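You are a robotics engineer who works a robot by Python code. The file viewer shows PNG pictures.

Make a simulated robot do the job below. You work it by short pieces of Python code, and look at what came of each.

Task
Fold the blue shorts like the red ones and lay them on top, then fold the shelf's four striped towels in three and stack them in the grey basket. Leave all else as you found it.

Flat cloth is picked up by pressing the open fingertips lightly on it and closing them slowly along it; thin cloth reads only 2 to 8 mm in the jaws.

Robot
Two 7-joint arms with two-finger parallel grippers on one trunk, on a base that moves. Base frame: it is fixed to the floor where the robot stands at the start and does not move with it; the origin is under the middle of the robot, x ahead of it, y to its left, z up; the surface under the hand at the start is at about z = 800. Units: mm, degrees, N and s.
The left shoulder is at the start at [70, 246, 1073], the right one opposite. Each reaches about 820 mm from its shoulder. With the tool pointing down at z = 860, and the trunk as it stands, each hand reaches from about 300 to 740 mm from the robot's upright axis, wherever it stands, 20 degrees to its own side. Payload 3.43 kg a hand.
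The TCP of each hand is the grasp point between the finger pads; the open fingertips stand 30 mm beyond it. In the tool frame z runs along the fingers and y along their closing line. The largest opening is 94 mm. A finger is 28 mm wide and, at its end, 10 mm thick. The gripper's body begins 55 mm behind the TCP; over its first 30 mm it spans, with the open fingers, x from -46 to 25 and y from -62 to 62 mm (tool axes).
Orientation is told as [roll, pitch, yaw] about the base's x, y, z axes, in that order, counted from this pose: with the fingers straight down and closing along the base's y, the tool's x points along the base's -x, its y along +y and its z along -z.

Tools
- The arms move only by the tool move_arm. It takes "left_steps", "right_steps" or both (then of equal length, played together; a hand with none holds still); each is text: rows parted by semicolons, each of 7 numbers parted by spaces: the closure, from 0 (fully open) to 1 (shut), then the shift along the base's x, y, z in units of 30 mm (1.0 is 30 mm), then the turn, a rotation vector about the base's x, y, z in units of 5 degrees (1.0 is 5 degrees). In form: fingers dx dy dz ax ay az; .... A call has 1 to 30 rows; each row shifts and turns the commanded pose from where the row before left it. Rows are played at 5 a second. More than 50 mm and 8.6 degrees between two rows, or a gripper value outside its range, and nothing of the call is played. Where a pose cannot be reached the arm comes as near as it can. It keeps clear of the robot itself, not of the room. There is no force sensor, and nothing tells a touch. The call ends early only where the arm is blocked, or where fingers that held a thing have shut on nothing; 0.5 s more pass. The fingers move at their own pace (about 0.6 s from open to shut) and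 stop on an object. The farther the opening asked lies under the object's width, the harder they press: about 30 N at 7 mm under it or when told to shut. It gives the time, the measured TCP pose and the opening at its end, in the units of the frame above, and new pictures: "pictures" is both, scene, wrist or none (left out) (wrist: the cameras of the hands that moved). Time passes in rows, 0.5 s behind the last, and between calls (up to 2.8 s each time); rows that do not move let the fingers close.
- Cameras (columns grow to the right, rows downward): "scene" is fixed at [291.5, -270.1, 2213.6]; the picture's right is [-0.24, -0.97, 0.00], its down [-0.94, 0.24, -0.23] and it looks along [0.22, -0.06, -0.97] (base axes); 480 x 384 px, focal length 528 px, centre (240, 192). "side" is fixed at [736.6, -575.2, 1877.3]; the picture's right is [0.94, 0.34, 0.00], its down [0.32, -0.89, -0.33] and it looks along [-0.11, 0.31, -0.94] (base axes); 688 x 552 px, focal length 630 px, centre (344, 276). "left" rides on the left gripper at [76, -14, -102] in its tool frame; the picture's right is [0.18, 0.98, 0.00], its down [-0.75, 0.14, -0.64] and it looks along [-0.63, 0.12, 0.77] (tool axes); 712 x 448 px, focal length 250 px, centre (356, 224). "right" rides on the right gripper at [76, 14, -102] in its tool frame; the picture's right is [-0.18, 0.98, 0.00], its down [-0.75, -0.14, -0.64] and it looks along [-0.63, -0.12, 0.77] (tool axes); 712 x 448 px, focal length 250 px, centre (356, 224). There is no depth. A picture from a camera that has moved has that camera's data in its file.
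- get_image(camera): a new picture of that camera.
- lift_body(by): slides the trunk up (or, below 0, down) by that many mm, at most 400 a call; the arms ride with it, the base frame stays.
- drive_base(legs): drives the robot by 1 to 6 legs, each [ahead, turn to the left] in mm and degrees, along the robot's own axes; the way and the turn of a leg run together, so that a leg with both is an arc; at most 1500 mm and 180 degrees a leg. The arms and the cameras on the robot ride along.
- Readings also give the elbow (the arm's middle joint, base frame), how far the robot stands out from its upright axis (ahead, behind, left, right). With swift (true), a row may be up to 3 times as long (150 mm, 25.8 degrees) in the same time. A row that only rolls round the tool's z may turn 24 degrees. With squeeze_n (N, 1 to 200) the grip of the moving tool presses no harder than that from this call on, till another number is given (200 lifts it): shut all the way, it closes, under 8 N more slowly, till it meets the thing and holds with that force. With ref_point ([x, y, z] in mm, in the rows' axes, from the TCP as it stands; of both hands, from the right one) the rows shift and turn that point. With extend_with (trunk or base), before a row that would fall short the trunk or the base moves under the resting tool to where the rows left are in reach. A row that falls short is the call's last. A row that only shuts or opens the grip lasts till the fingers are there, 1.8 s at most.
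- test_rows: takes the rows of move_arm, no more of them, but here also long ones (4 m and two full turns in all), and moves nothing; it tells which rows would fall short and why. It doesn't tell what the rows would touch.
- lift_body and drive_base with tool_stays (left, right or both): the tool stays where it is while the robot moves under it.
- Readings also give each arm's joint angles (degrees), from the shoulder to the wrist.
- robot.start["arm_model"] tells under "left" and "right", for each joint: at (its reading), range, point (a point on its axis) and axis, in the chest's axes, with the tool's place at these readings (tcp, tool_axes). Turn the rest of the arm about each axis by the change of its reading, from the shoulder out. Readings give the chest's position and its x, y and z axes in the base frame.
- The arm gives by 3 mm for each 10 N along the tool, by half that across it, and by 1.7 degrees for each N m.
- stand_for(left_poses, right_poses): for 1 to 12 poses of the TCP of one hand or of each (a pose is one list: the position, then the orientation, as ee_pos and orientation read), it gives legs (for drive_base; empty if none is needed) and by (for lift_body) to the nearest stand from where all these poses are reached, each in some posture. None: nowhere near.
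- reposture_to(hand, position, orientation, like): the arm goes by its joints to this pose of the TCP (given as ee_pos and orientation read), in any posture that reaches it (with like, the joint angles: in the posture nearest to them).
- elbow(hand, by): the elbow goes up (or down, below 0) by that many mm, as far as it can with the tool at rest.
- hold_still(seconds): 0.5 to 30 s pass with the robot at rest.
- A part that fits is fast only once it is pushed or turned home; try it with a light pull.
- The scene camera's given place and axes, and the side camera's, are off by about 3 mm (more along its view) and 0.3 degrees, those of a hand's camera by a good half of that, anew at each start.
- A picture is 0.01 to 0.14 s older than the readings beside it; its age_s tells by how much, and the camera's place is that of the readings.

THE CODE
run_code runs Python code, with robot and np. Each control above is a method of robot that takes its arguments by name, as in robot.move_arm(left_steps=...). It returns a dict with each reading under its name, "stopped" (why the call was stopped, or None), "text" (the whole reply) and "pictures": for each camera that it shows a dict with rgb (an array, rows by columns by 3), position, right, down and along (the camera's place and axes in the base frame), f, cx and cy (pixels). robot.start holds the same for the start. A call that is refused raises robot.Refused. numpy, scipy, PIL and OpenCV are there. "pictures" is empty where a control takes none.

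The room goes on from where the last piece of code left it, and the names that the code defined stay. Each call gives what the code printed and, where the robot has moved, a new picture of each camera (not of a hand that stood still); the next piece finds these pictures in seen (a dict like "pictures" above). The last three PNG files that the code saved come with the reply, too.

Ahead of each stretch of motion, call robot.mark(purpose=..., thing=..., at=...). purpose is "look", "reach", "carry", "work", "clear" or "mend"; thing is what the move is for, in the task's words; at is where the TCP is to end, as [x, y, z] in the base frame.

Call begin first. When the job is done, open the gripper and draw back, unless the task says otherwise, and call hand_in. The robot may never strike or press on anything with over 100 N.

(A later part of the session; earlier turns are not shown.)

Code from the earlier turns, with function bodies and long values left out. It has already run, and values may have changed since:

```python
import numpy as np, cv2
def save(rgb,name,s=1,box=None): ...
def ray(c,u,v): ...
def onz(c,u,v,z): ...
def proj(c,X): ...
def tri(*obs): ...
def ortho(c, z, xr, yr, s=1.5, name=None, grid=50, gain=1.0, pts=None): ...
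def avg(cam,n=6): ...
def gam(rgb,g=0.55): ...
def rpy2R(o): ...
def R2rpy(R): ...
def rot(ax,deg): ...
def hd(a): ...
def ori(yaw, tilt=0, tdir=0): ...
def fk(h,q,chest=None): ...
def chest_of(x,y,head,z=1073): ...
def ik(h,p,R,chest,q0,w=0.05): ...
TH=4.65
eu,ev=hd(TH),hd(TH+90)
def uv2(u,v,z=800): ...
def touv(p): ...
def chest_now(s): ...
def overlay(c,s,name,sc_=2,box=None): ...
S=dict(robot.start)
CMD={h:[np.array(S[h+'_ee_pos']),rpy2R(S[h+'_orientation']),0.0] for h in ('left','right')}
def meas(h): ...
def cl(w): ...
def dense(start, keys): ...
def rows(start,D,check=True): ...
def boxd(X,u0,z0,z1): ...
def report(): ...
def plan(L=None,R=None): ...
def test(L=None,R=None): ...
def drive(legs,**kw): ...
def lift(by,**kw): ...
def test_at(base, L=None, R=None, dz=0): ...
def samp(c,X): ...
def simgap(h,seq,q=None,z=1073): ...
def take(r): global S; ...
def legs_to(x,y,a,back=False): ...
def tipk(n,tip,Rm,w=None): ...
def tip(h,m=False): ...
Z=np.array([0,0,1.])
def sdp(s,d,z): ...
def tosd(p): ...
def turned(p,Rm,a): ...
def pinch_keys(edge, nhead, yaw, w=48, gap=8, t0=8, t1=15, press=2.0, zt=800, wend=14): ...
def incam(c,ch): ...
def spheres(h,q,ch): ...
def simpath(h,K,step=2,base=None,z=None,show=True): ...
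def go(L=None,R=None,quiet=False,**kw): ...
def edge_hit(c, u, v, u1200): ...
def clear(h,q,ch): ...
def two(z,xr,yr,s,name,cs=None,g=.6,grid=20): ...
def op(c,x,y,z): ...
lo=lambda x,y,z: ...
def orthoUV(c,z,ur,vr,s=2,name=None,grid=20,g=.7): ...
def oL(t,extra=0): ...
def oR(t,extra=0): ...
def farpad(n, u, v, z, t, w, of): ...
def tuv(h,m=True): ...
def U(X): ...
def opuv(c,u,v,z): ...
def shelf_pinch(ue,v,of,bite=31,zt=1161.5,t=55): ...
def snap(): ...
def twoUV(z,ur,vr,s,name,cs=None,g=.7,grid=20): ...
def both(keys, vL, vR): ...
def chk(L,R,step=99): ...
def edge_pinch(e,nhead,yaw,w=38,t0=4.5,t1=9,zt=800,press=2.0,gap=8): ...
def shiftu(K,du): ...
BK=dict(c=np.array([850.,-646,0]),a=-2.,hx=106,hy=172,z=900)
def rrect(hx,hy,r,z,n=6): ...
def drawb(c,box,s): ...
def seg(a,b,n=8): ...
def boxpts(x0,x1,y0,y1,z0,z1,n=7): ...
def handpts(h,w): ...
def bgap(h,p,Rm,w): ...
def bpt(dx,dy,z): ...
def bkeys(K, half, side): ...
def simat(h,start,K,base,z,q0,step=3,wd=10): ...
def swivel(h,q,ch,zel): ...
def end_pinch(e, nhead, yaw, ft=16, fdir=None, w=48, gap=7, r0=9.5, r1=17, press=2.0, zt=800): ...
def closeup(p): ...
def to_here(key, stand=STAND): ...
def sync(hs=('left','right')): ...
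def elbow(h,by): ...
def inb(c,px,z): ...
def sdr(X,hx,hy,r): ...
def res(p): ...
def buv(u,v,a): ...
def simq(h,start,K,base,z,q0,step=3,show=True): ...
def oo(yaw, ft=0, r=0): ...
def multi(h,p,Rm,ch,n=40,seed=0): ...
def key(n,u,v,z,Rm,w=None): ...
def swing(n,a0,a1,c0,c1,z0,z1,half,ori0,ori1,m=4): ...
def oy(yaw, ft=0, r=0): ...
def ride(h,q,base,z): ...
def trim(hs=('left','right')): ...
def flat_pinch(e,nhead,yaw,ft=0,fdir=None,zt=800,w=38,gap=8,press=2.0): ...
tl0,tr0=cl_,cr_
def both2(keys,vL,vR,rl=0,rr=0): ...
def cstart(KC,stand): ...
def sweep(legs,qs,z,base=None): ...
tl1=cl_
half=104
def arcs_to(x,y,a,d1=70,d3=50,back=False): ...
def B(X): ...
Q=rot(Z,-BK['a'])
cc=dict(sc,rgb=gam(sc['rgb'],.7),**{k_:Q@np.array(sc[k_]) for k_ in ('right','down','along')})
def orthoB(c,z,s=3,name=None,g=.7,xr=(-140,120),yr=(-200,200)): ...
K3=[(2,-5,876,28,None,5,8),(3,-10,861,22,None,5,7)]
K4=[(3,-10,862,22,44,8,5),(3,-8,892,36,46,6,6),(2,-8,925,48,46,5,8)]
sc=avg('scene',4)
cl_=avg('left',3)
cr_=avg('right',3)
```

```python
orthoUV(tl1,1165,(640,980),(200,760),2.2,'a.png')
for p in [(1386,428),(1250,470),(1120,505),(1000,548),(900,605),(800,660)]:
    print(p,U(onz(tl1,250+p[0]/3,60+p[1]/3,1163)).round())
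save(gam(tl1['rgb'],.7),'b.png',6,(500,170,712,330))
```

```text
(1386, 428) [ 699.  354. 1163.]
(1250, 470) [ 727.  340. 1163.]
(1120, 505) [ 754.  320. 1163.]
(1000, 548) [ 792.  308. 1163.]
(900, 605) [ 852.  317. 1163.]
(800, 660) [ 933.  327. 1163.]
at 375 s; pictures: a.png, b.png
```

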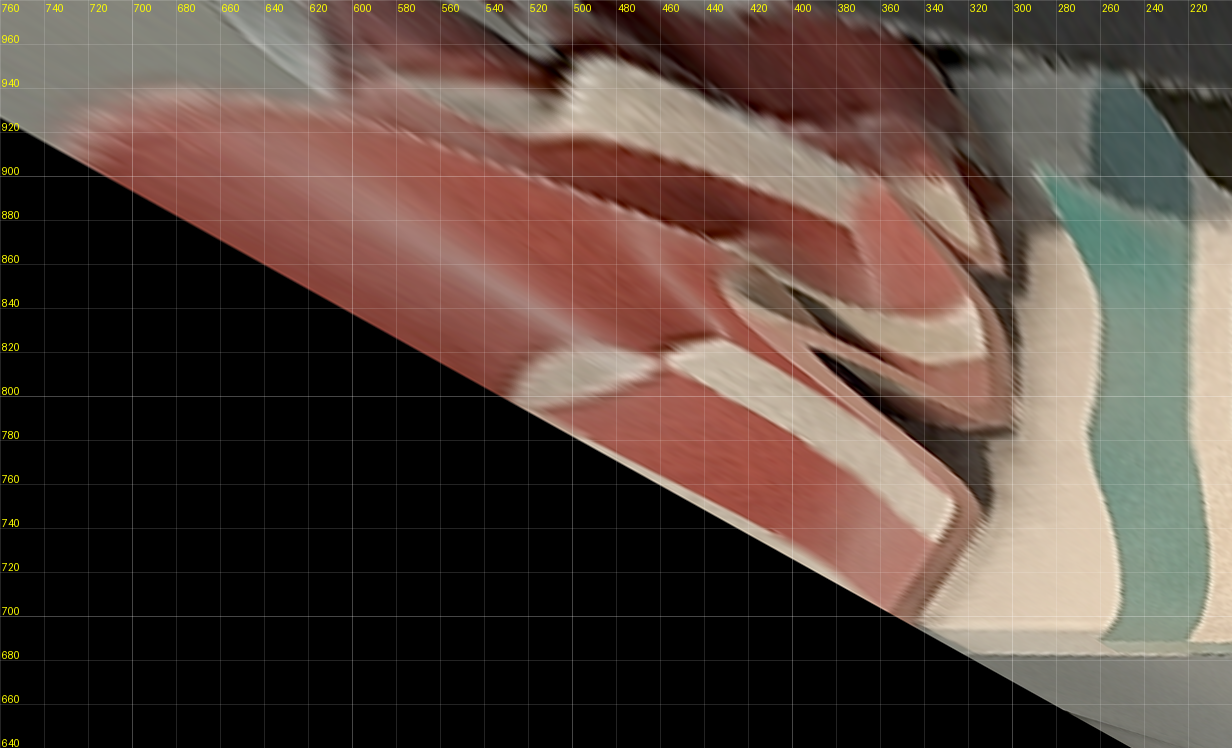

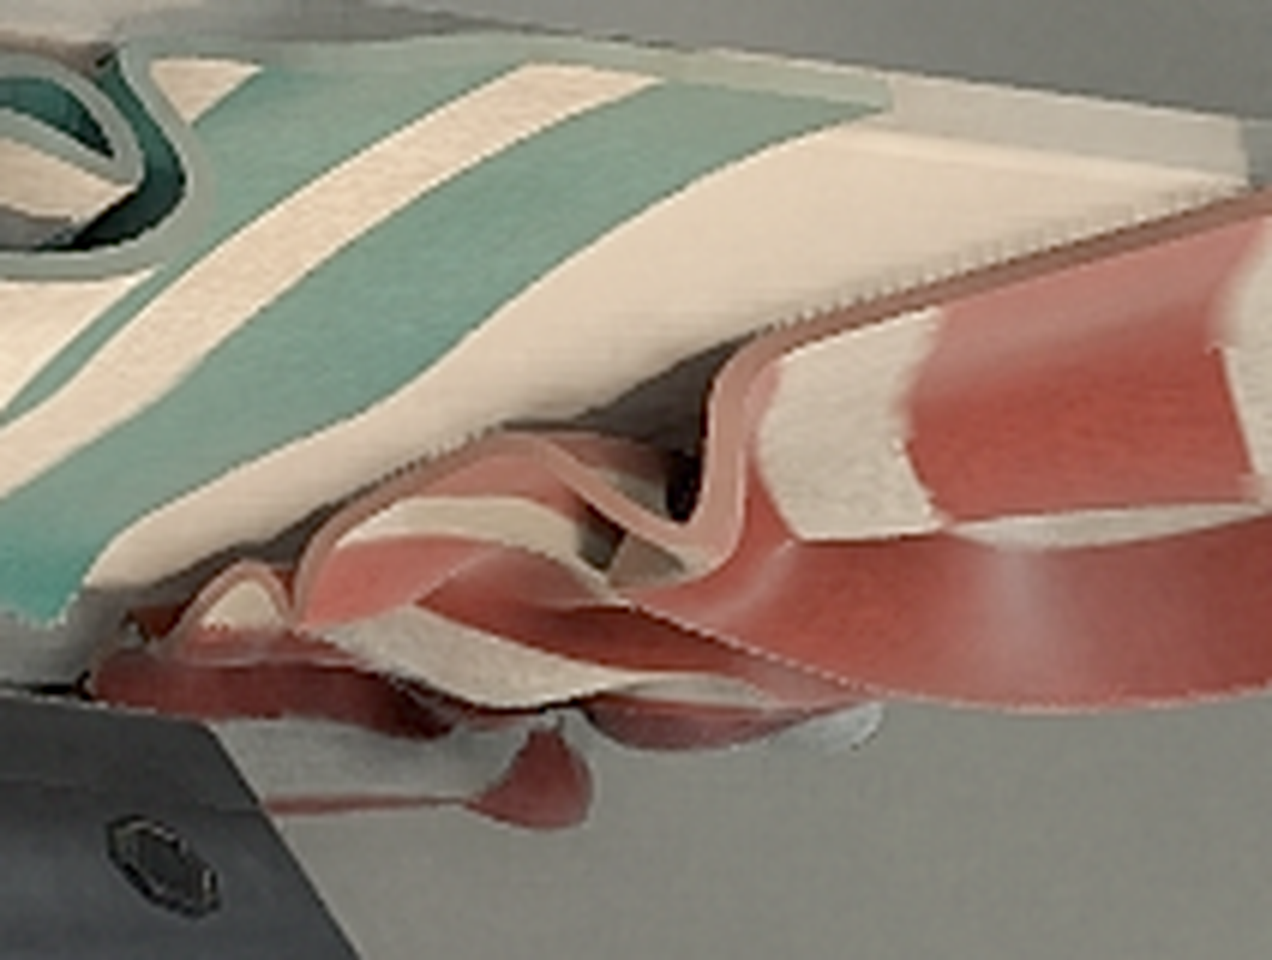

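```python
save(gam(tr0['rgb'],.5),'a.png',2);save(gam(tl1['rgb'],.5),'b.png',2)
print(U(np.array(tr0['position'])),U(np.array(tl1['position'])))
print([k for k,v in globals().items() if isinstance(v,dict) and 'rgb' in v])
```

```text
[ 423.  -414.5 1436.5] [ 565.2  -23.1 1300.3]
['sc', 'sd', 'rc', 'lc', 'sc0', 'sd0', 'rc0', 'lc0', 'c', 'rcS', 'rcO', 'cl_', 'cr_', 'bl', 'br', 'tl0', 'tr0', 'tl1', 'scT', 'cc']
at 375 s; pictures: a.png, b.png
```

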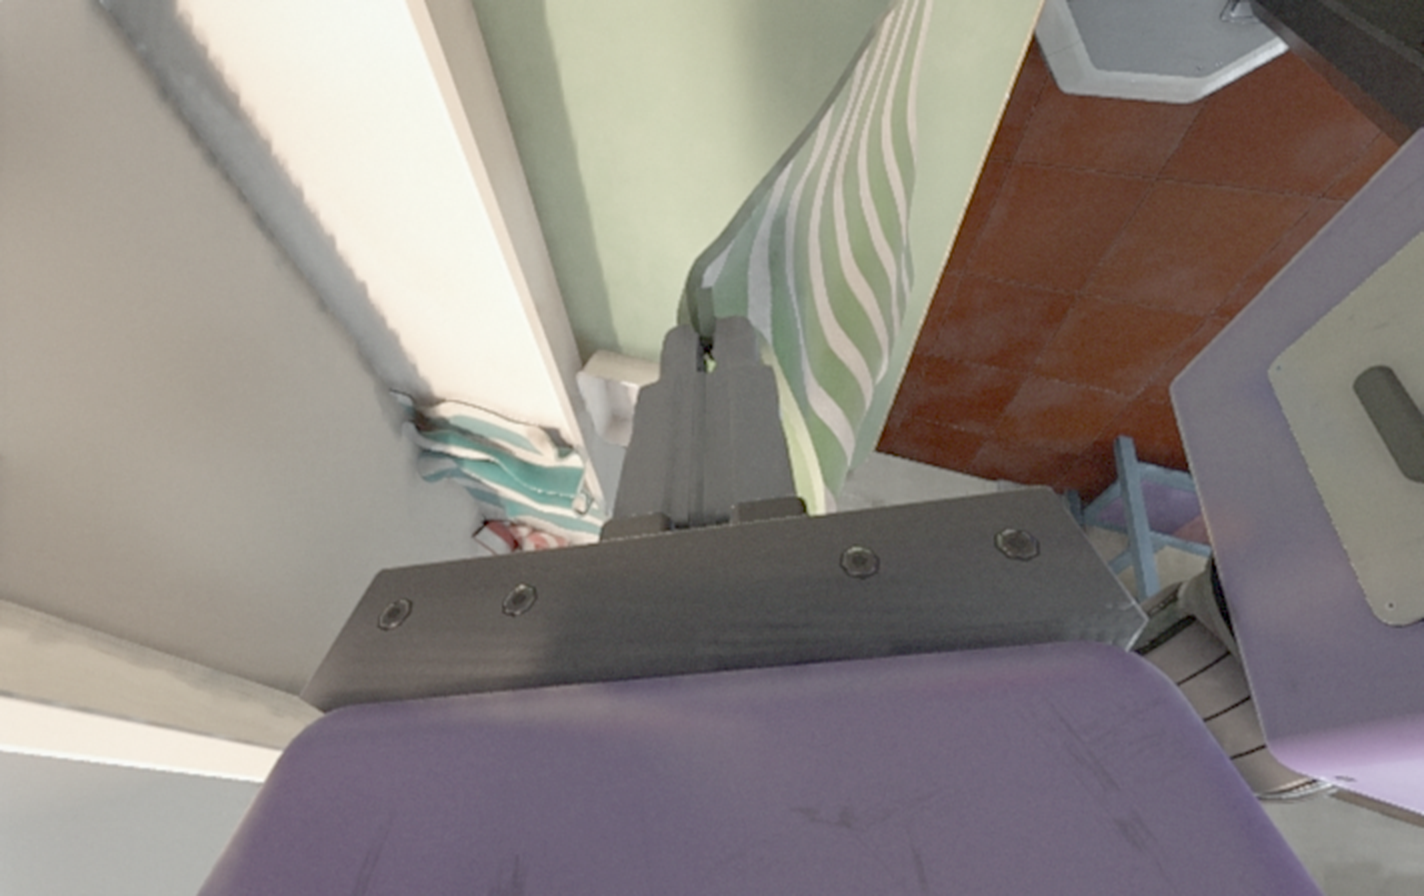

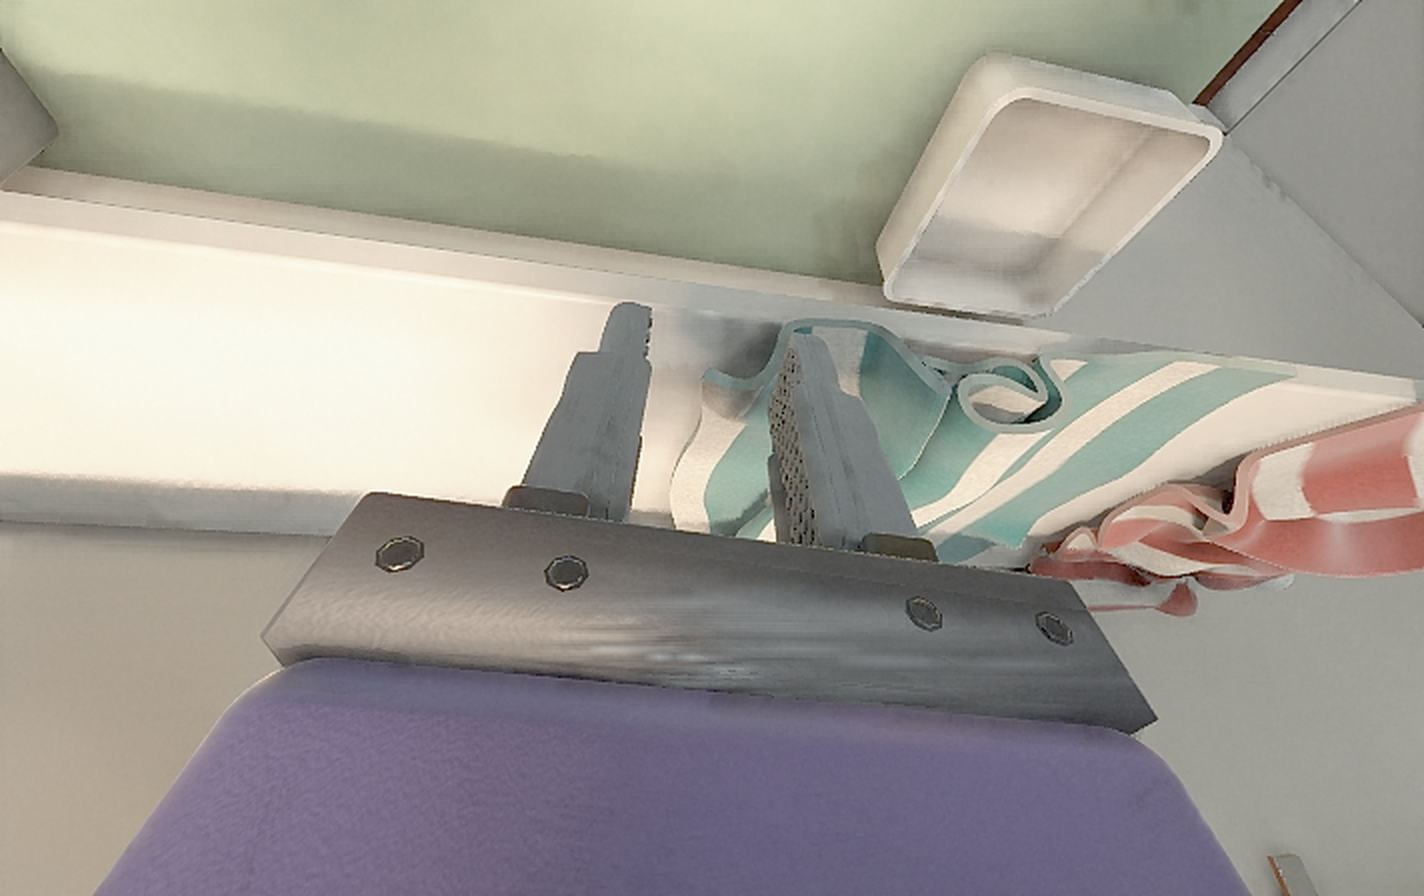

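```python
print('wall foot',[U(onz(tr0,a/2,b/2,0)).round() for a,b in [(877,452),(1050,490)]])
print('rack leg',[U(onz(tr0,a/2,b/2,0)).round() for a,b in [(1125,437),(1072,492)]])
print('table end',[U(onz(tl1,a/2,b/2,800)).round() for a,b in [(1197,100),(1285,0)]],'wall foot',[U(onz(tl1,a/2,b/2,0)).round() for a,b in [(1205,105),(1303,0)]])
print('white basket rim',[U(onz(tl1,a/2,b/2,880)).round() for a,b in [(1015,88),(1222,130),(885,295),(1050,315)]])
# the board's end, from pictures I remember by pixel: left camera at the drag pose and at the stand
def cam_at(h,p,rpy):
    Rm=rpy2R(rpy);y=-14 if h=='left' else 14;s=1 if h=='left' else -1
    return dict(position=np.array(p)+Rm@[76,y,-102],right=Rm@[.18*s,.98,0],down=Rm@[-.75,.14*s,-.64],along=Rm@[-.63,.12*s,.77],f=250,cx=356,cy=224)
c1=cam_at('left',[541.1,55.2,1208.7],[8.4,-12.5,6.8]);c2=cam_at('left',[596.6,-49.2,1110.4],[-9.2,-31.8,27.4])
for p in [(660,279),(628,283),(630,277),(572,271),(527,287)]: print(p,U(onz(c1,*p,1161)).round())
print(U(onz(c1,652,269,1146)).round())
```

```text
wall foot [array([ 236., 1284.,    0.]), array([-419., 1250.,    0.])]
rack leg [array([-482.,  899.,    0.]), array([-487., 1230.,    0.])]
table end [array([710., 462., 800.]), array([638., 460., 800.])] wall foot [array([ 947., 1267.,    0.]), array([ 748., 1270.,    0.])]
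white basket rim [array([702., 239., 880.]), array([702., 426., 880.]), array([904., 235., 880.]), array([902., 437., 880.])]
(660, 279) [ 713.  612. 1161.]
(628, 283) [ 730.  558. 1161.]
(630, 277) [ 707.  526. 1161.]
(572, 271) [ 691.  378. 1161.]
(527, 287) [ 749.  352. 1161.]
[ 705.  595. 1146.]
at 375 s; pictures: none, as the robot has not moved
```

```python
KO=[(2,-18,955,54,45,4,10),(3,-95,970,46,45,4,10)]
KOr=KO+[(4,-215,987,28,45,-10,4)];KOl=KO+[(4,-170,982,32,45,20,8)]
L,R=bkeys(KOl,half,1),bkeys(KOr,half,-1);base=S['robot x, y, heading'];qs={};st={}
for h,K in (('left',L),('right',R)): qs[h],st[h]=simq(h,CMD[h],K,base,1150,S[h+'_joint angles'],step=0)
B1=buv(25,410,3);legs=arcs_to(*B1,d1=90,d3=0,back=True);print(legs)
sweep(legs,qs,1150)
P1={'left':[key(8,560,480,1100,ori(TH-40,38,TH),45),key(8,630,535,1215,oL(50))],
    'right':[key(8,560,260,1100,ori(TH+50,36,TH),45),key(8,630,345,1215,oR(50))]}
for h in P1: simq(h,ride(h,qs[h],B1,1150),P1[h],B1,1150,qs[h],step=4)
```

```text
left least lower, top, -err, -ang, joint margin [ 40. 301.  -0.  -0.  13.]
right least lower, top, -err, -ang, joint margin [ 62. 316.  -0.  -0.  14.]
[[-90.0, -57.2], [-698.9, 0.0], [0.0, 80.4]]
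drive ends [ 24. 410.] 3.0 least gaps [ 51 307 163 332]
  4 [ 518.  409. 1031.] err 0 0 reach 408 elbow [ 353.  692. 1049.] gap [200, 343] [67, 9, 119, 110, -79, -155, 130]
  8 [ 560.  480. 1100.] err 0 0 reach 406 elbow [ 347.  710. 1042.] gap [157, 276] [64, 11, 137, 110, -75, -164, 86]
  12 [ 601.  515. 1168.] err 0 0 reach 429 elbow [ 355.  692. 1056.] gap [155, 209] [66, 7, 147, 105, -89, -161, 39]
  16 [ 630.  535. 1215.] err 0 0 reach 450 elbow [ 362.  714. 1090.] gap [168, 168] [73, 11, 147, 99, -98, -144, 3]
left least lower, top, -err, -ang, joint margin [152. 168.  -0.  -0.   0.]
  4 [ 531.  186. 1033.] err 0 0 reach 325 elbow [ 219. -100. 1180.] gap [164, 310] [108, 75, 84, 129, -73, -90, 55]
  8 [ 560.  260. 1100.] err 0 0 reach 359 elbow [ 293.  -42. 1229.] gap [152, 268] [115, 55, 86, 121, -72, -101, 51]
  12 [ 600.  311. 1167.] err 0 0 reach 409 elbow [ 327.    9. 1258.] gap [155, 208] [117, 42, 90, 110, -74, -105, 31]
  16 [ 630.  345. 1215.] err 0 0 reach 446 elbow [ 342.   43. 1269.] gap [168, 168] [117, 34, 93, 100, -79, -104, 12]
right least lower, top, -err, -ang, joint margin [151. 168.  -0.  -0.  14.]
at 375 s; pictures: none, as the robot has not moved
```

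```python
robot.mark(purpose='clear',thing='teal striped towel',at=list(R[-1][1]))
go(L,R)
sc=avg('scene',6);orthoB(sc,852,3,'a.png')
cl_=avg('left',3);cr_=avg('right',3)
save(gam(cl_['rgb'],.7),'b.png',3,(60,0,460,200))
```

```text
t 377.7 base [260.9, -316.9, -15.5] chest z 1150.5 stopped None
  left [664.4, -515.5, 1007.6] [-9.4, -31.8, 4.1] open 43.9 err [-0.6 -0.2  0.4] 0.3 elbow [648.0, -188.0, 1049.0] q [68, 1, 109, 104, -85, -148, 158] shelf gap [47, 301]
  right [619.0, -739.2, 1013.9] [4.7, -28.2, -2.6] open 46.5 err [-0.5 -1.   0.5] 0.4 elbow [212.0, -857.0, 1153.0] q [106, 90, 80, 129, -72, -79, 49] shelf gap [139, 317]
  wall 2
at 378 s; pictures: scene, right, left, side, a.png, b.png
```

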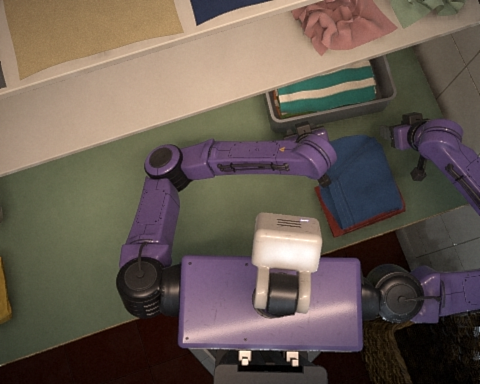

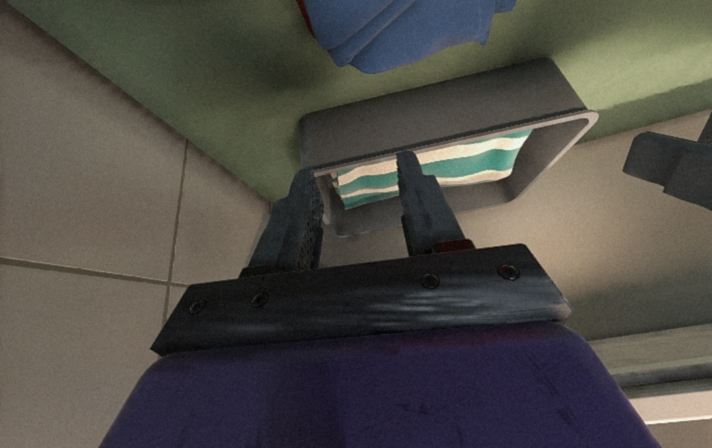

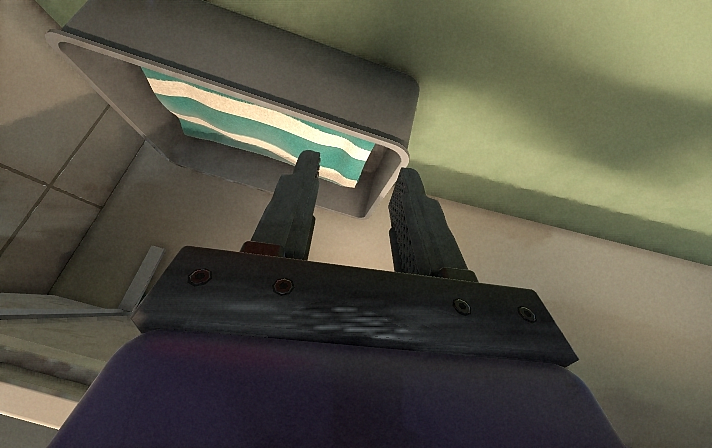

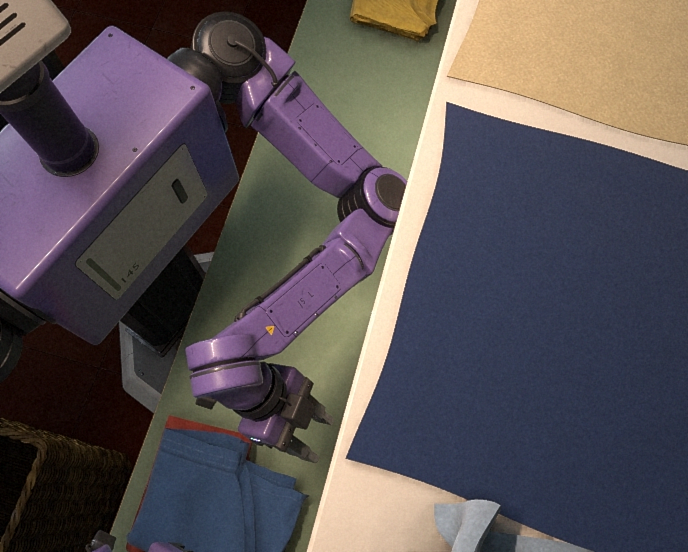

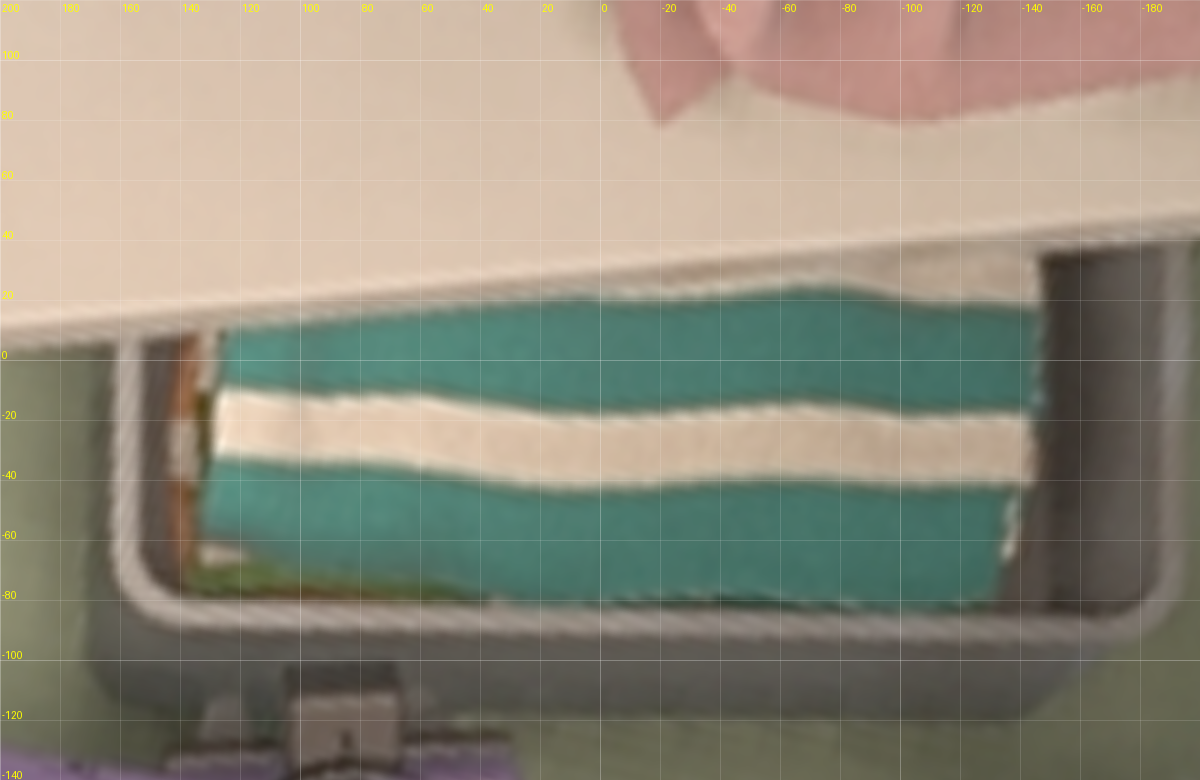

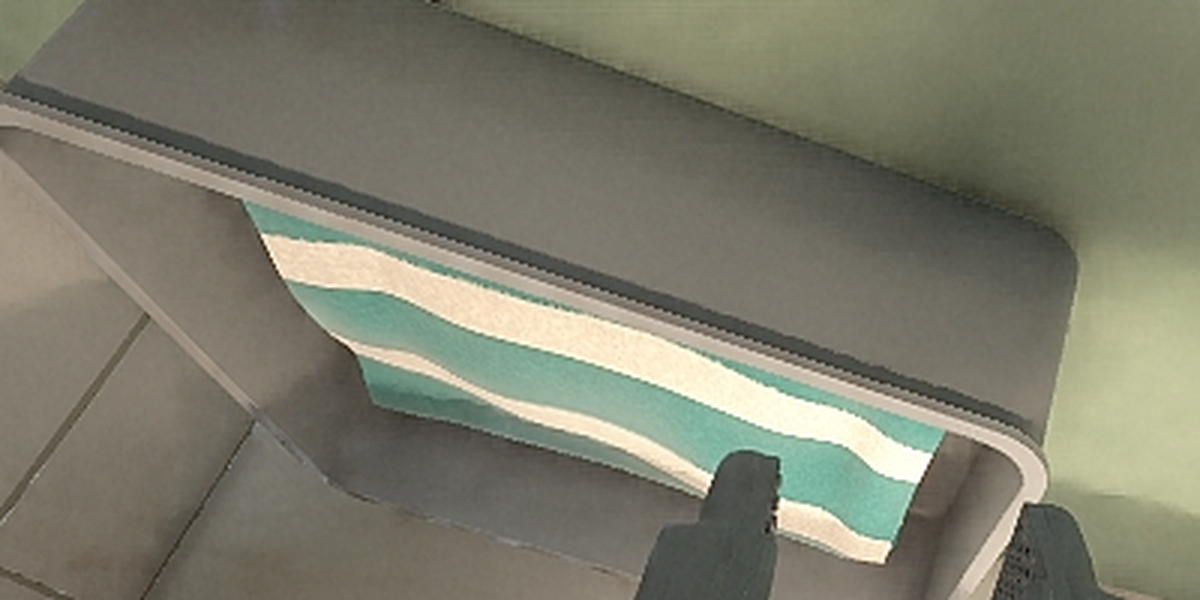

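```python
robot.mark(purpose='reach',thing='red striped towel',at=list(uv2(665,380,1225)))
qs={h:S[h+'_joint angles'] for h in CMD};sweep(legs,qs,1150)
drive(legs)
print(touv(np.array(S['robot x, y, heading'])),tuv('left'),tuv('right'))
cl_=avg('left',3);cr_=avg('right',3)
save(gam(cl_['rgb'],.6),'a.png',2);save(gam(cr_['rgb'],.6),'b.png',2)
```

```text
drive ends [ 24. 410.] 3.0 least gaps [ 46 307 162 332]
t 387.7 base [-9.4, 426.6, 8.2] chest z 1150.5 stopped None
  left [442.5, 404.1, 1007.8] [-9.3, -31.7, 27.7] open 43.9 err [0. 0. 0.] 0.0 elbow [296.0, 698.0, 1051.0] q [68, 1, 109, 104, -85, -147, 158] shelf gap [221, 388]
  right [490.3, 180.8, 1014.1] [4.8, -28.0, 21.1] open 46.5 err [0. 0. 0.] 0.0 elbow [165.0, -89.9, 1154.0] q [106, 90, 79, 129, -72, -80, 49] shelf gap [181, 343]
  wall 6
[ 25.2148676  425.95789751] [490.  368.5 982.6] [516.1 146.8 987.7]
at 388 s; pictures: scene, right, left, side, a.png, b.png
```

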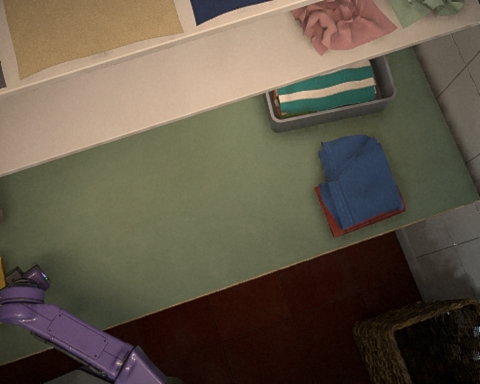

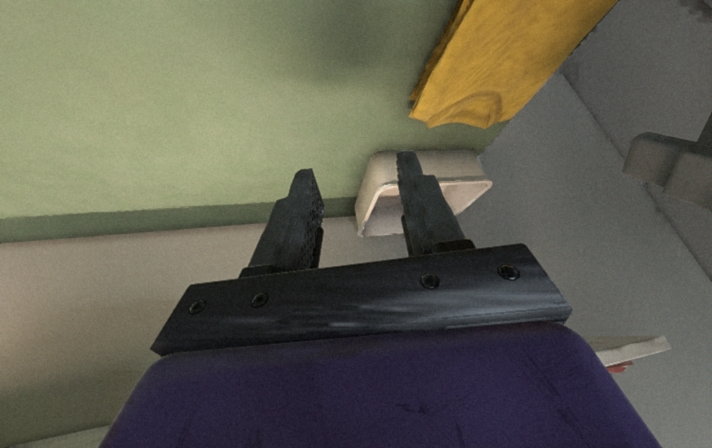

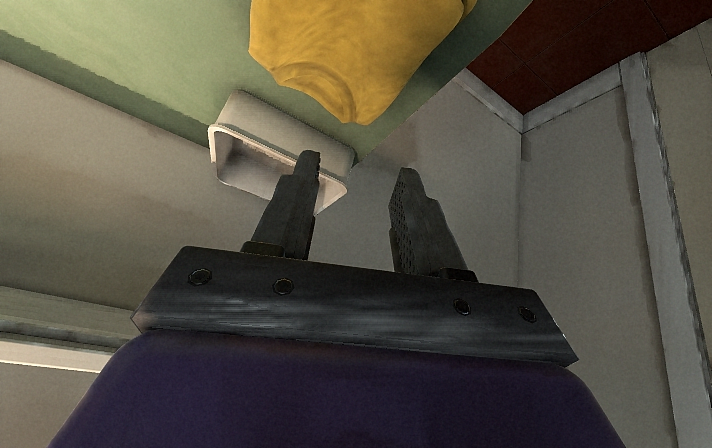

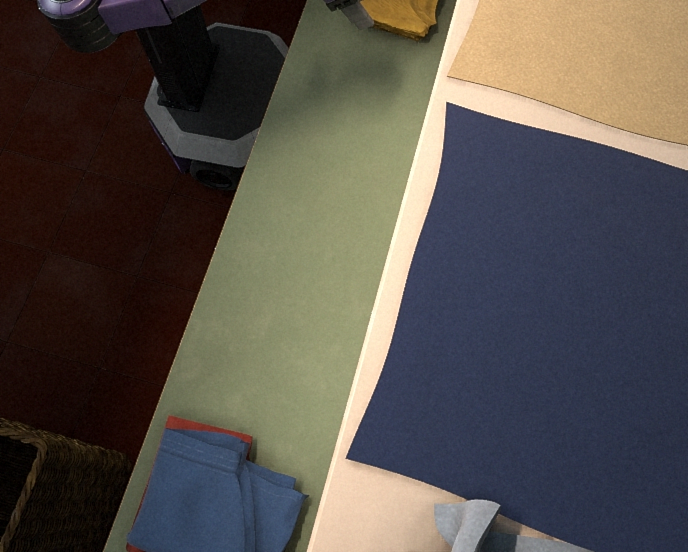

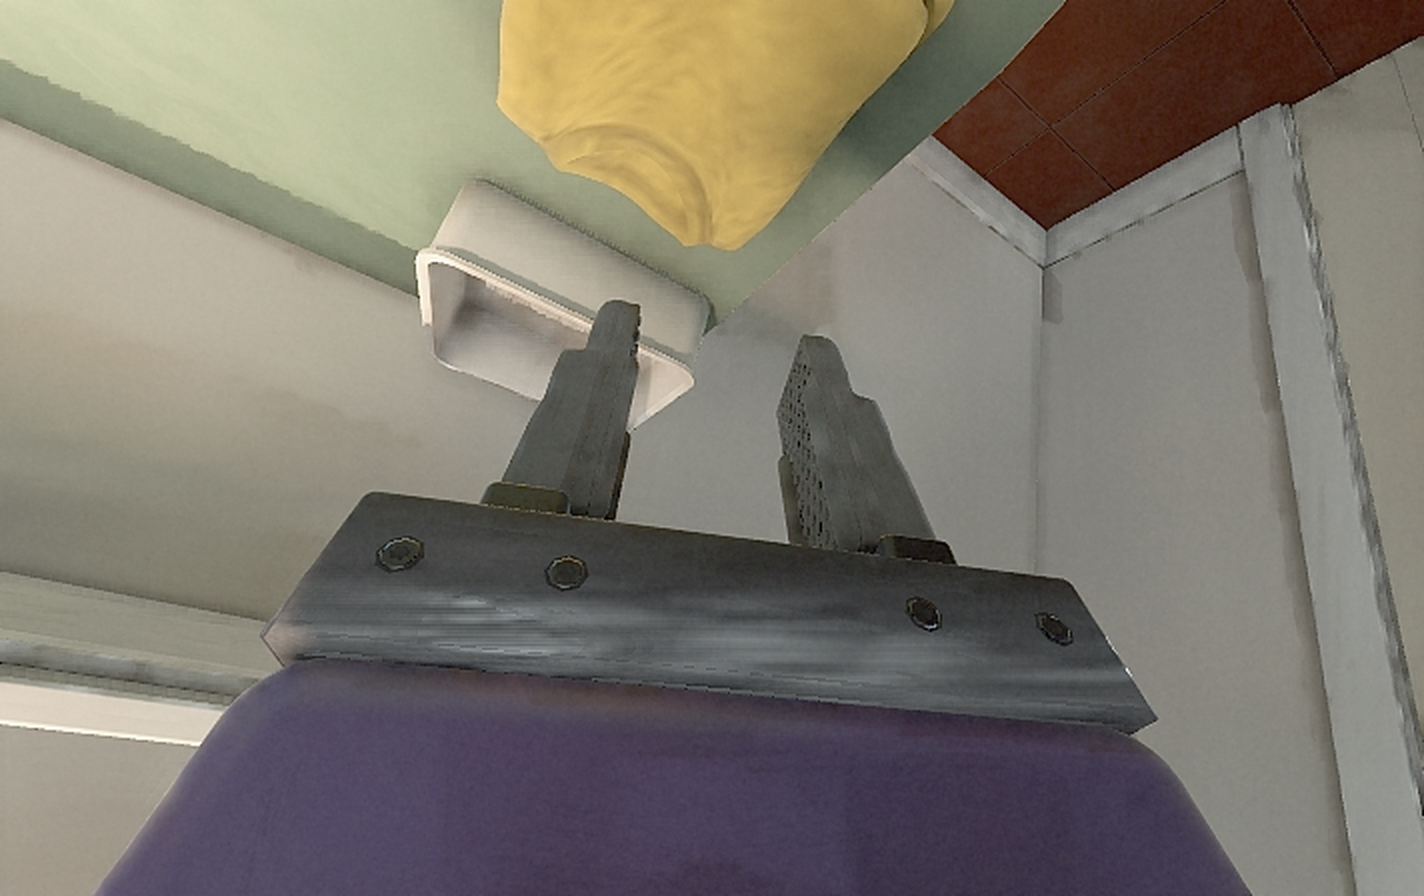

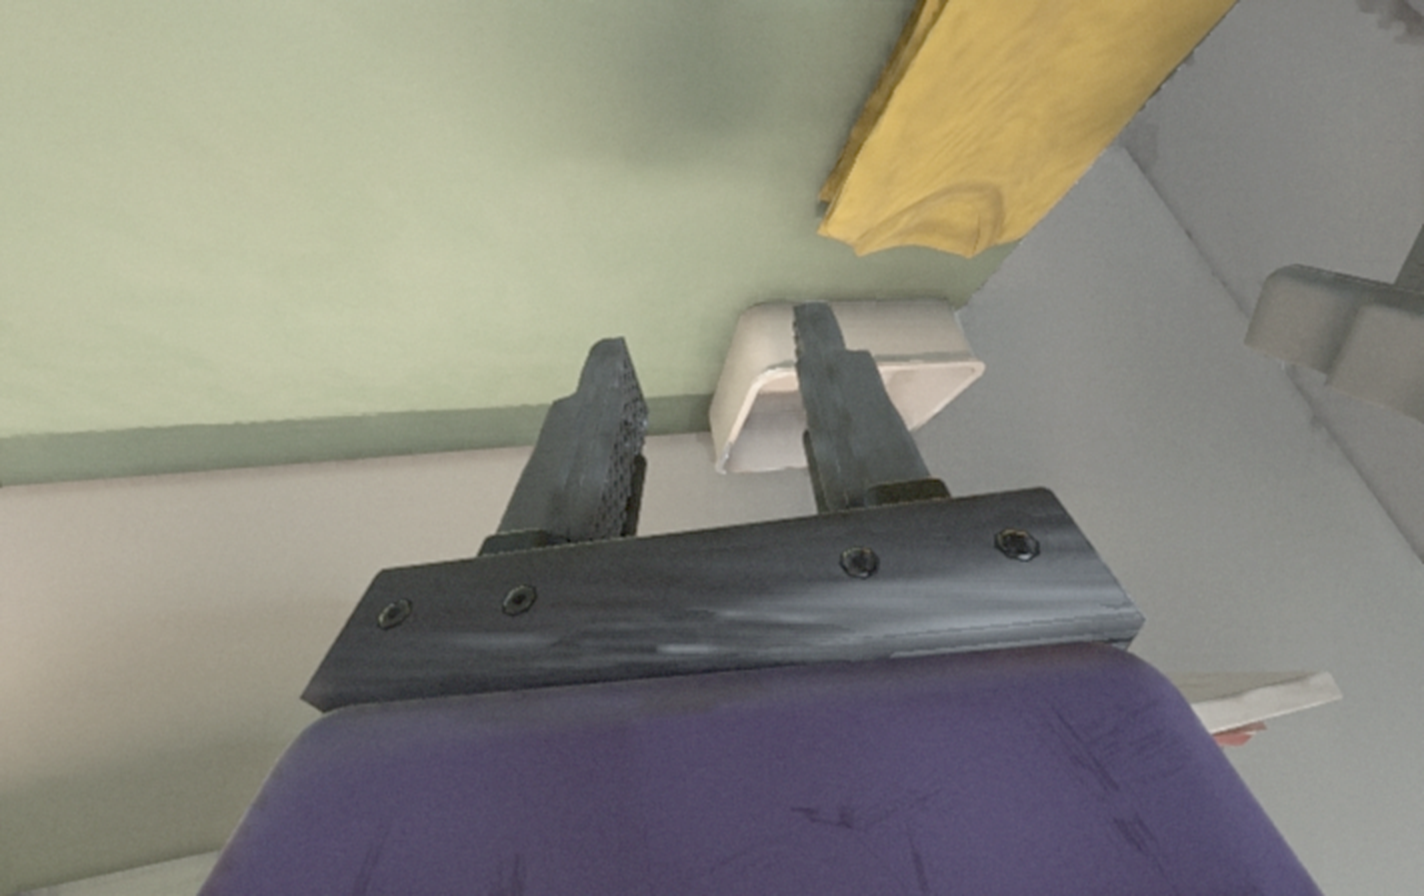

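```python
def onu(c,a,b,u):
    p,d=ray(c,a,b);return U(p+d*(u-p@eu)/(d@eu)).round()
for p in [(1340,696),(1328,674),(1266,727),(1235,745)]: print(p,onu(cr_,p[0]/2,p[1]/2,697))
base=S['robot x, y, heading']
P1={'left':[key(8,550,490,1110,ori(TH-40,38,TH),45),key(8,620,545,1225,oL(50))],
    'right':[key(8,560,270,1110,ori(TH+50,36,TH),45),key(8,620,360,1225,oR(50))]}
for h in P1: simq(h,CMD[h],P1[h],base,1150,S[h+'_joint angles'],step=4)
t=test(P1['left'],P1['right'])
```

```text
(1340, 696) [ 697.  584. 1159.]
(1328, 674) [ 697.  584. 1146.]
(1266, 727) [ 697.  512. 1165.]
(1235, 745) [ 697.  482. 1170.]
  4 [ 515.  423. 1036.] err 0 0 reach 410 elbow [ 355.  710. 1062.] gap [203, 342] [70, 9, 117, 110, -78, -153, 131]
  8 [ 550.  490. 1110.] err 0 0 reach 406 elbow [ 351.  733. 1061.] gap [169, 274] [68, 12, 134, 111, -70, -164, 90]
  12 [ 591.  525. 1178.] err 0 0 reach 429 elbow [ 357.  716. 1072.] gap [170, 208] [70, 8, 144, 105, -81, -164, 46]
  16 [ 620.  545. 1225.] err 0 0 reach 450 elbow [ 362.  724. 1097.] gap [182, 167] [74, 9, 147, 99, -95, -148, 7]
left least lower, top, -err, -ang, joint margin [166. 167.  -0.  -0.   0.]
  4 [ 534.  199. 1038.] err 0 0 reach 327 elbow [ 218.  -84. 1181.] gap [161, 304] [111, 76, 82, 129, -72, -90, 53]
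  8 [ 560.  270. 1110.] err 0 0 reach 359 elbow [ 289.  -30. 1234.] gap [155, 262] [118, 56, 85, 121, -70, -101, 50]
  12 [ 594.  324. 1178.] err 0 0 reach 406 elbow [ 322.   22. 1266.] gap [166, 204] [120, 43, 89, 111, -72, -105, 31]
  16 [ 620.  360. 1225.] err 0 0 reach 440 elbow [ 338.   56. 1278.] gap [182, 167] [120, 35, 92, 102, -76, -105, 13]
right least lower, top, -err, -ang, joint margin [154. 167.  -0.  -0.  15.]
Traceback (most recent call last):
  File "code170", line 8, in <module>
    t=test(P1['left'],P1['right'])
  File "code8", line 61, in test
    for h in D: rows(CMD[h],D[h])
                ~~~~^^^^^^^^^^^^^
  File "code8", line 27, in rows
    if check: assert np.linalg.norm(d)<=49.8 and np.linalg.norm(a)<=8.55,('row too long',len(out),np.linalg.norm(d),np.linalg.norm(a))
                     ^^^^^^^^^^^^^^^^^^^^^^^^^^^^^^^^^^^^^^^^^^^^^^^^^^^
AssertionError: ('row too long', 4, np.float64(28.506657661648866), np.float64(9.06965765955296))
at 388 s; pictures: none, as the robot has not moved
```

```python
P1={'left':[key(9,550,475,1110,ori(TH-36,38,TH),45),key(9,620,525,1225,oL(50))],
    'right':[key(9,560,260,1110,ori(TH+52,36,TH),45),key(9,620,345,1225,oR(50))]}
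assert chk(P1['left'],P1['right'])
go(P1['left'],P1['right'])
cl_=avg('left',4);cr_=avg('right',4)
save(gam(cl_['rgb'],.7),'a.png',2);save(gam(cr_['rgb'],.7),'b.png',2)
```

```text
test 18 rows: every row is in reach
18 [ 552.  572. 1244.] err 0 0 reach 456 elbow [ 305.  730. 1096.] gap [182, 167] [74, 5, 147, 98, -98, -149, 7]
left least gap [167 167]
18 [ 567.  392. 1244.] err 0 0 reach 435 elbow [ 328.   71. 1275.] gap [182, 167] [120, 38, 92, 103, -76, -104, 12]
right least gap [154 167]
t 391.8 base [-9.4, 426.6, 8.1] chest z 1148.4 stopped None
  left [552.9, 571.7, 1244.6] [49.7, 0.0, -85.1] open 43.9 err [0.4 0.  0.3] 0.4 elbow [282.0, 809.0, 1182.0] q [94, 23, 122, 97, -86, -125, 9] shelf gap [183, 165]
  right [567.5, 391.7, 1244.6] [-49.9, 0.2, 94.7] open 46.5 err [ 0.4 -0.6  0.3] 0.2 elbow [329.0, 72.0, 1272.0] q [120, 37, 93, 103, -76, -105, 11] shelf gap [182, 166]
  wall 3
at 392 s; pictures: scene, right, left, side, a.png, b.png
```

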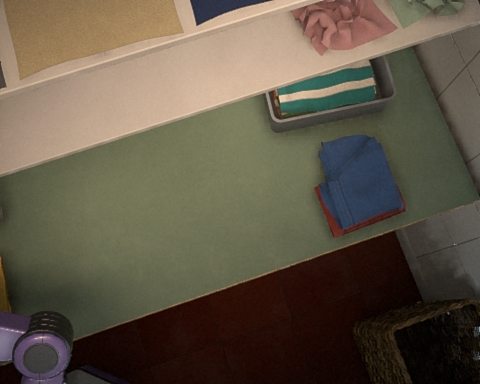

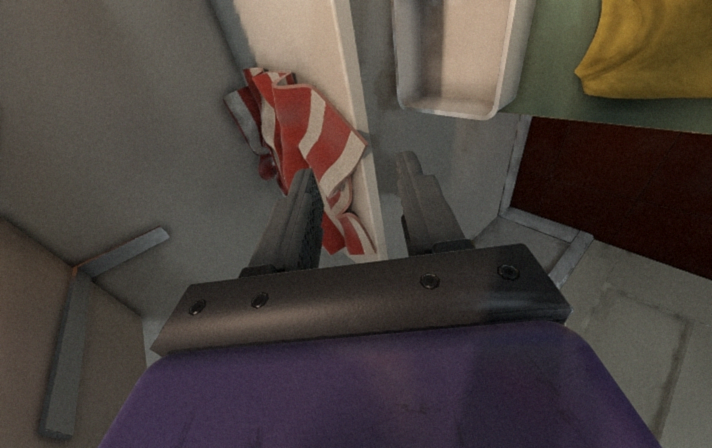

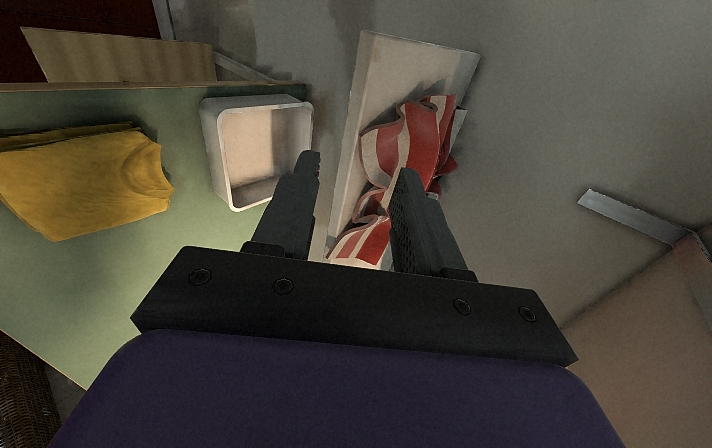

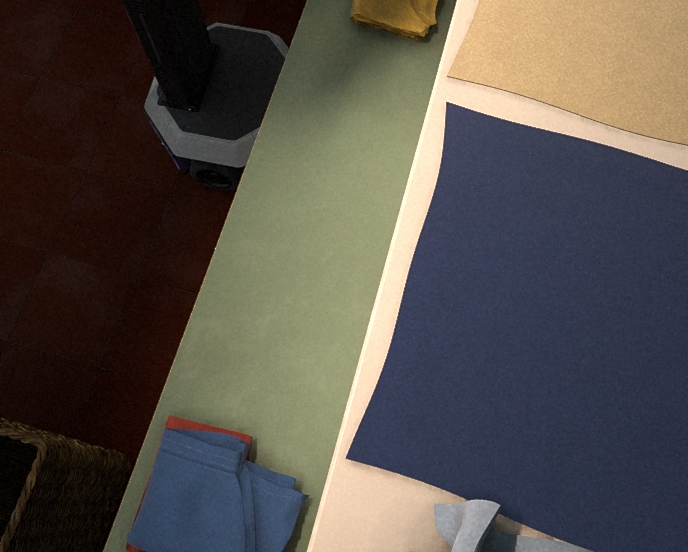

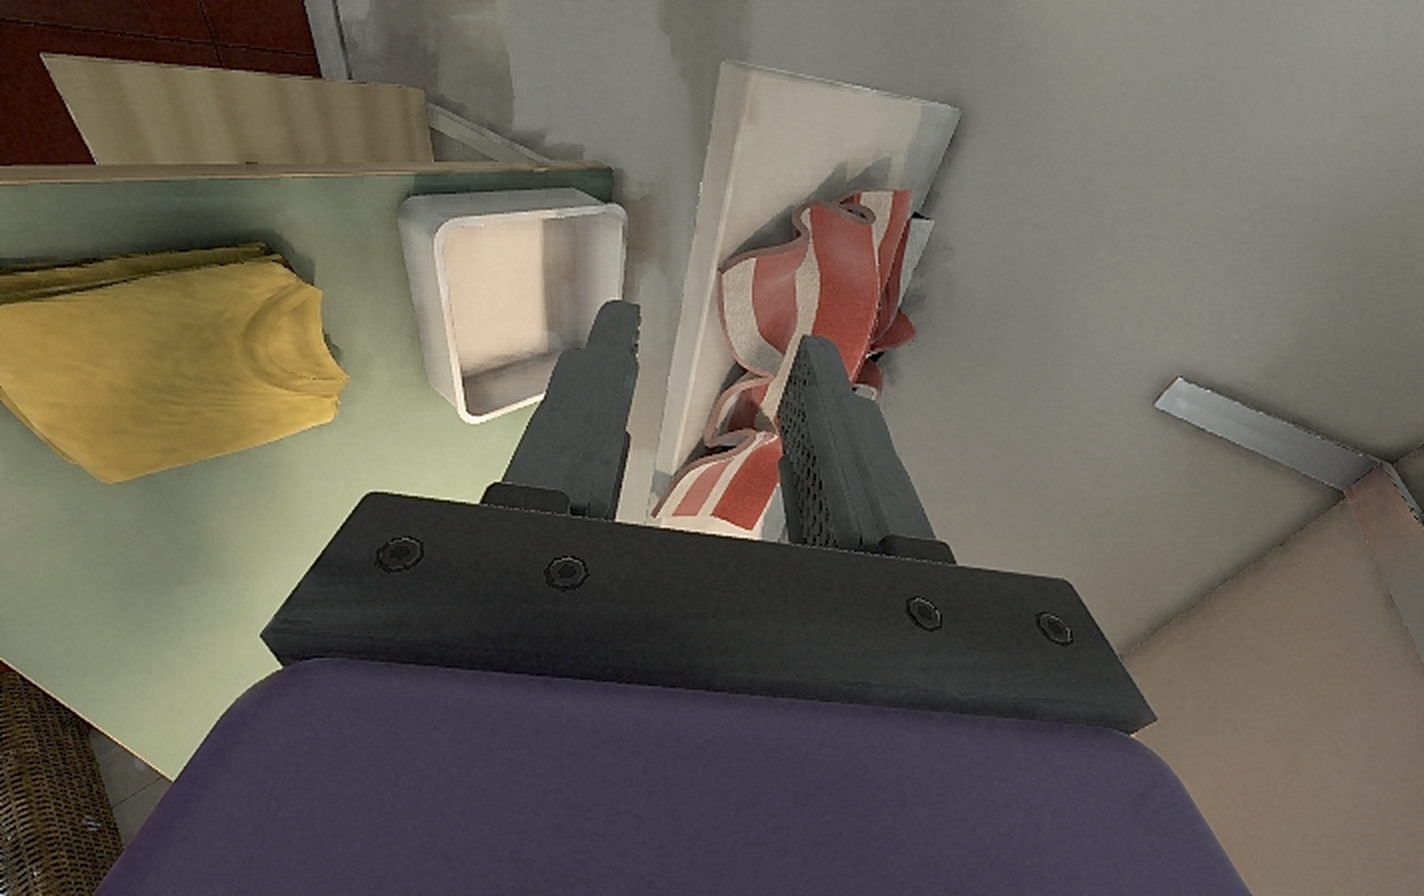

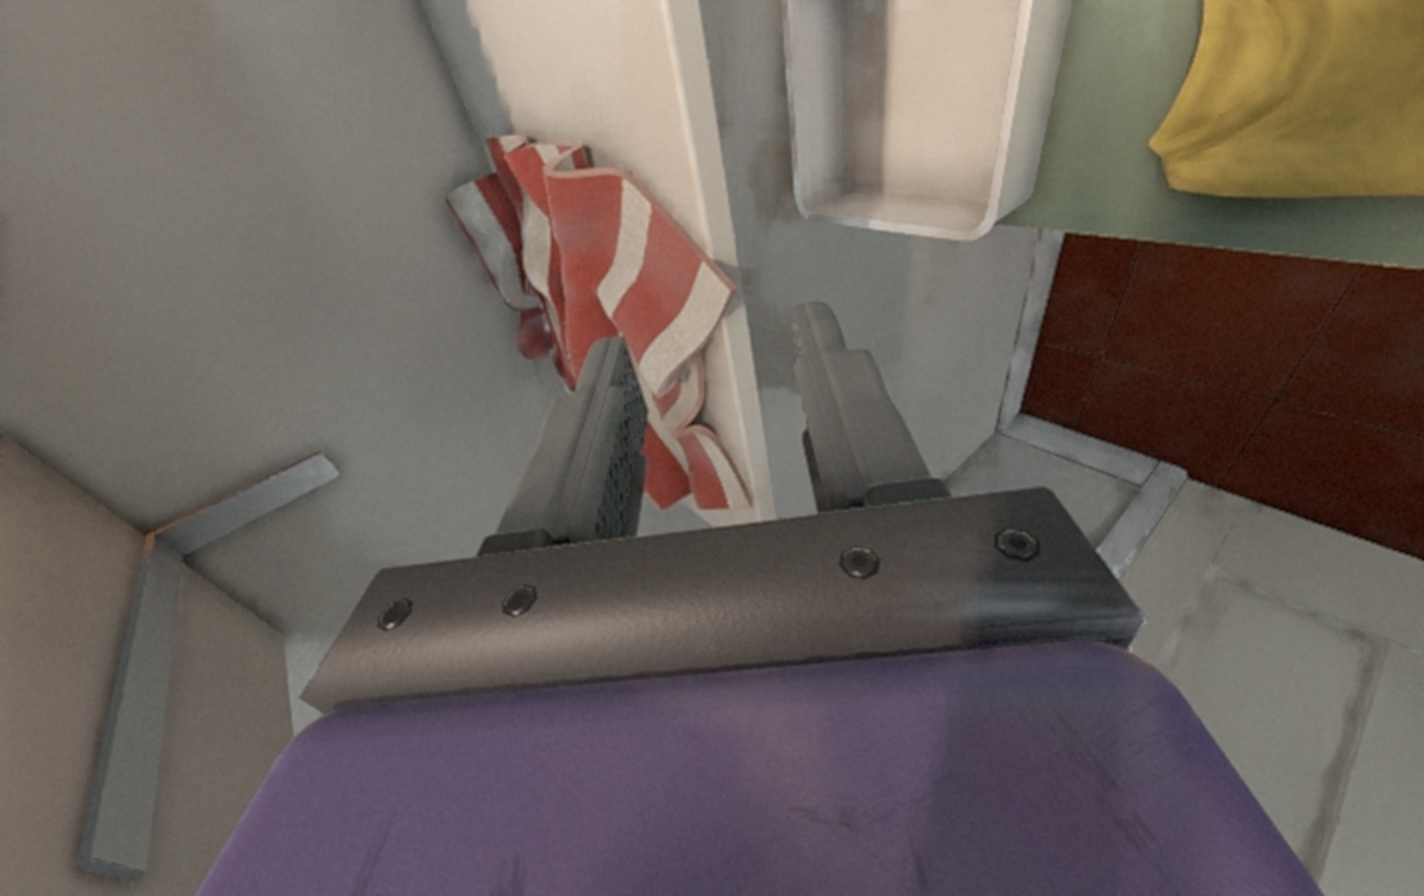

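```python
save(gam(cl_['rgb'],.6),'a.png',6,(310,80,480,280));save(gam(cr_['rgb'],.6),'b.png',6,(220,60,390,270))
for nm,o in dict(left_corner=[(cl_,360,135.5),(cr_,376.5,254.5)],right_corner=[(cl_,325,257.5),(cr_,368,144)],left_stripe=[(cl_,377,128),(cr_,364,255)],right_stripe=[(cl_,337,258),(cr_,353,130)]).items():
    X,e=tri(*o);print(nm,U(X).round(1),e)
```

```text
left_corner [ 700.4  517.2 1164.3] [0.3, 0.3]
right_corner [ 682.6  358.2 1162.1] [1.4, 1.4]
left_stripe [ 717.7  524.  1171.4] [1.7, 1.7]
right_stripe [ 700.7  347.5 1165.4] [0.9, 0.9]
at 392 s; pictures: a.png, b.png
```

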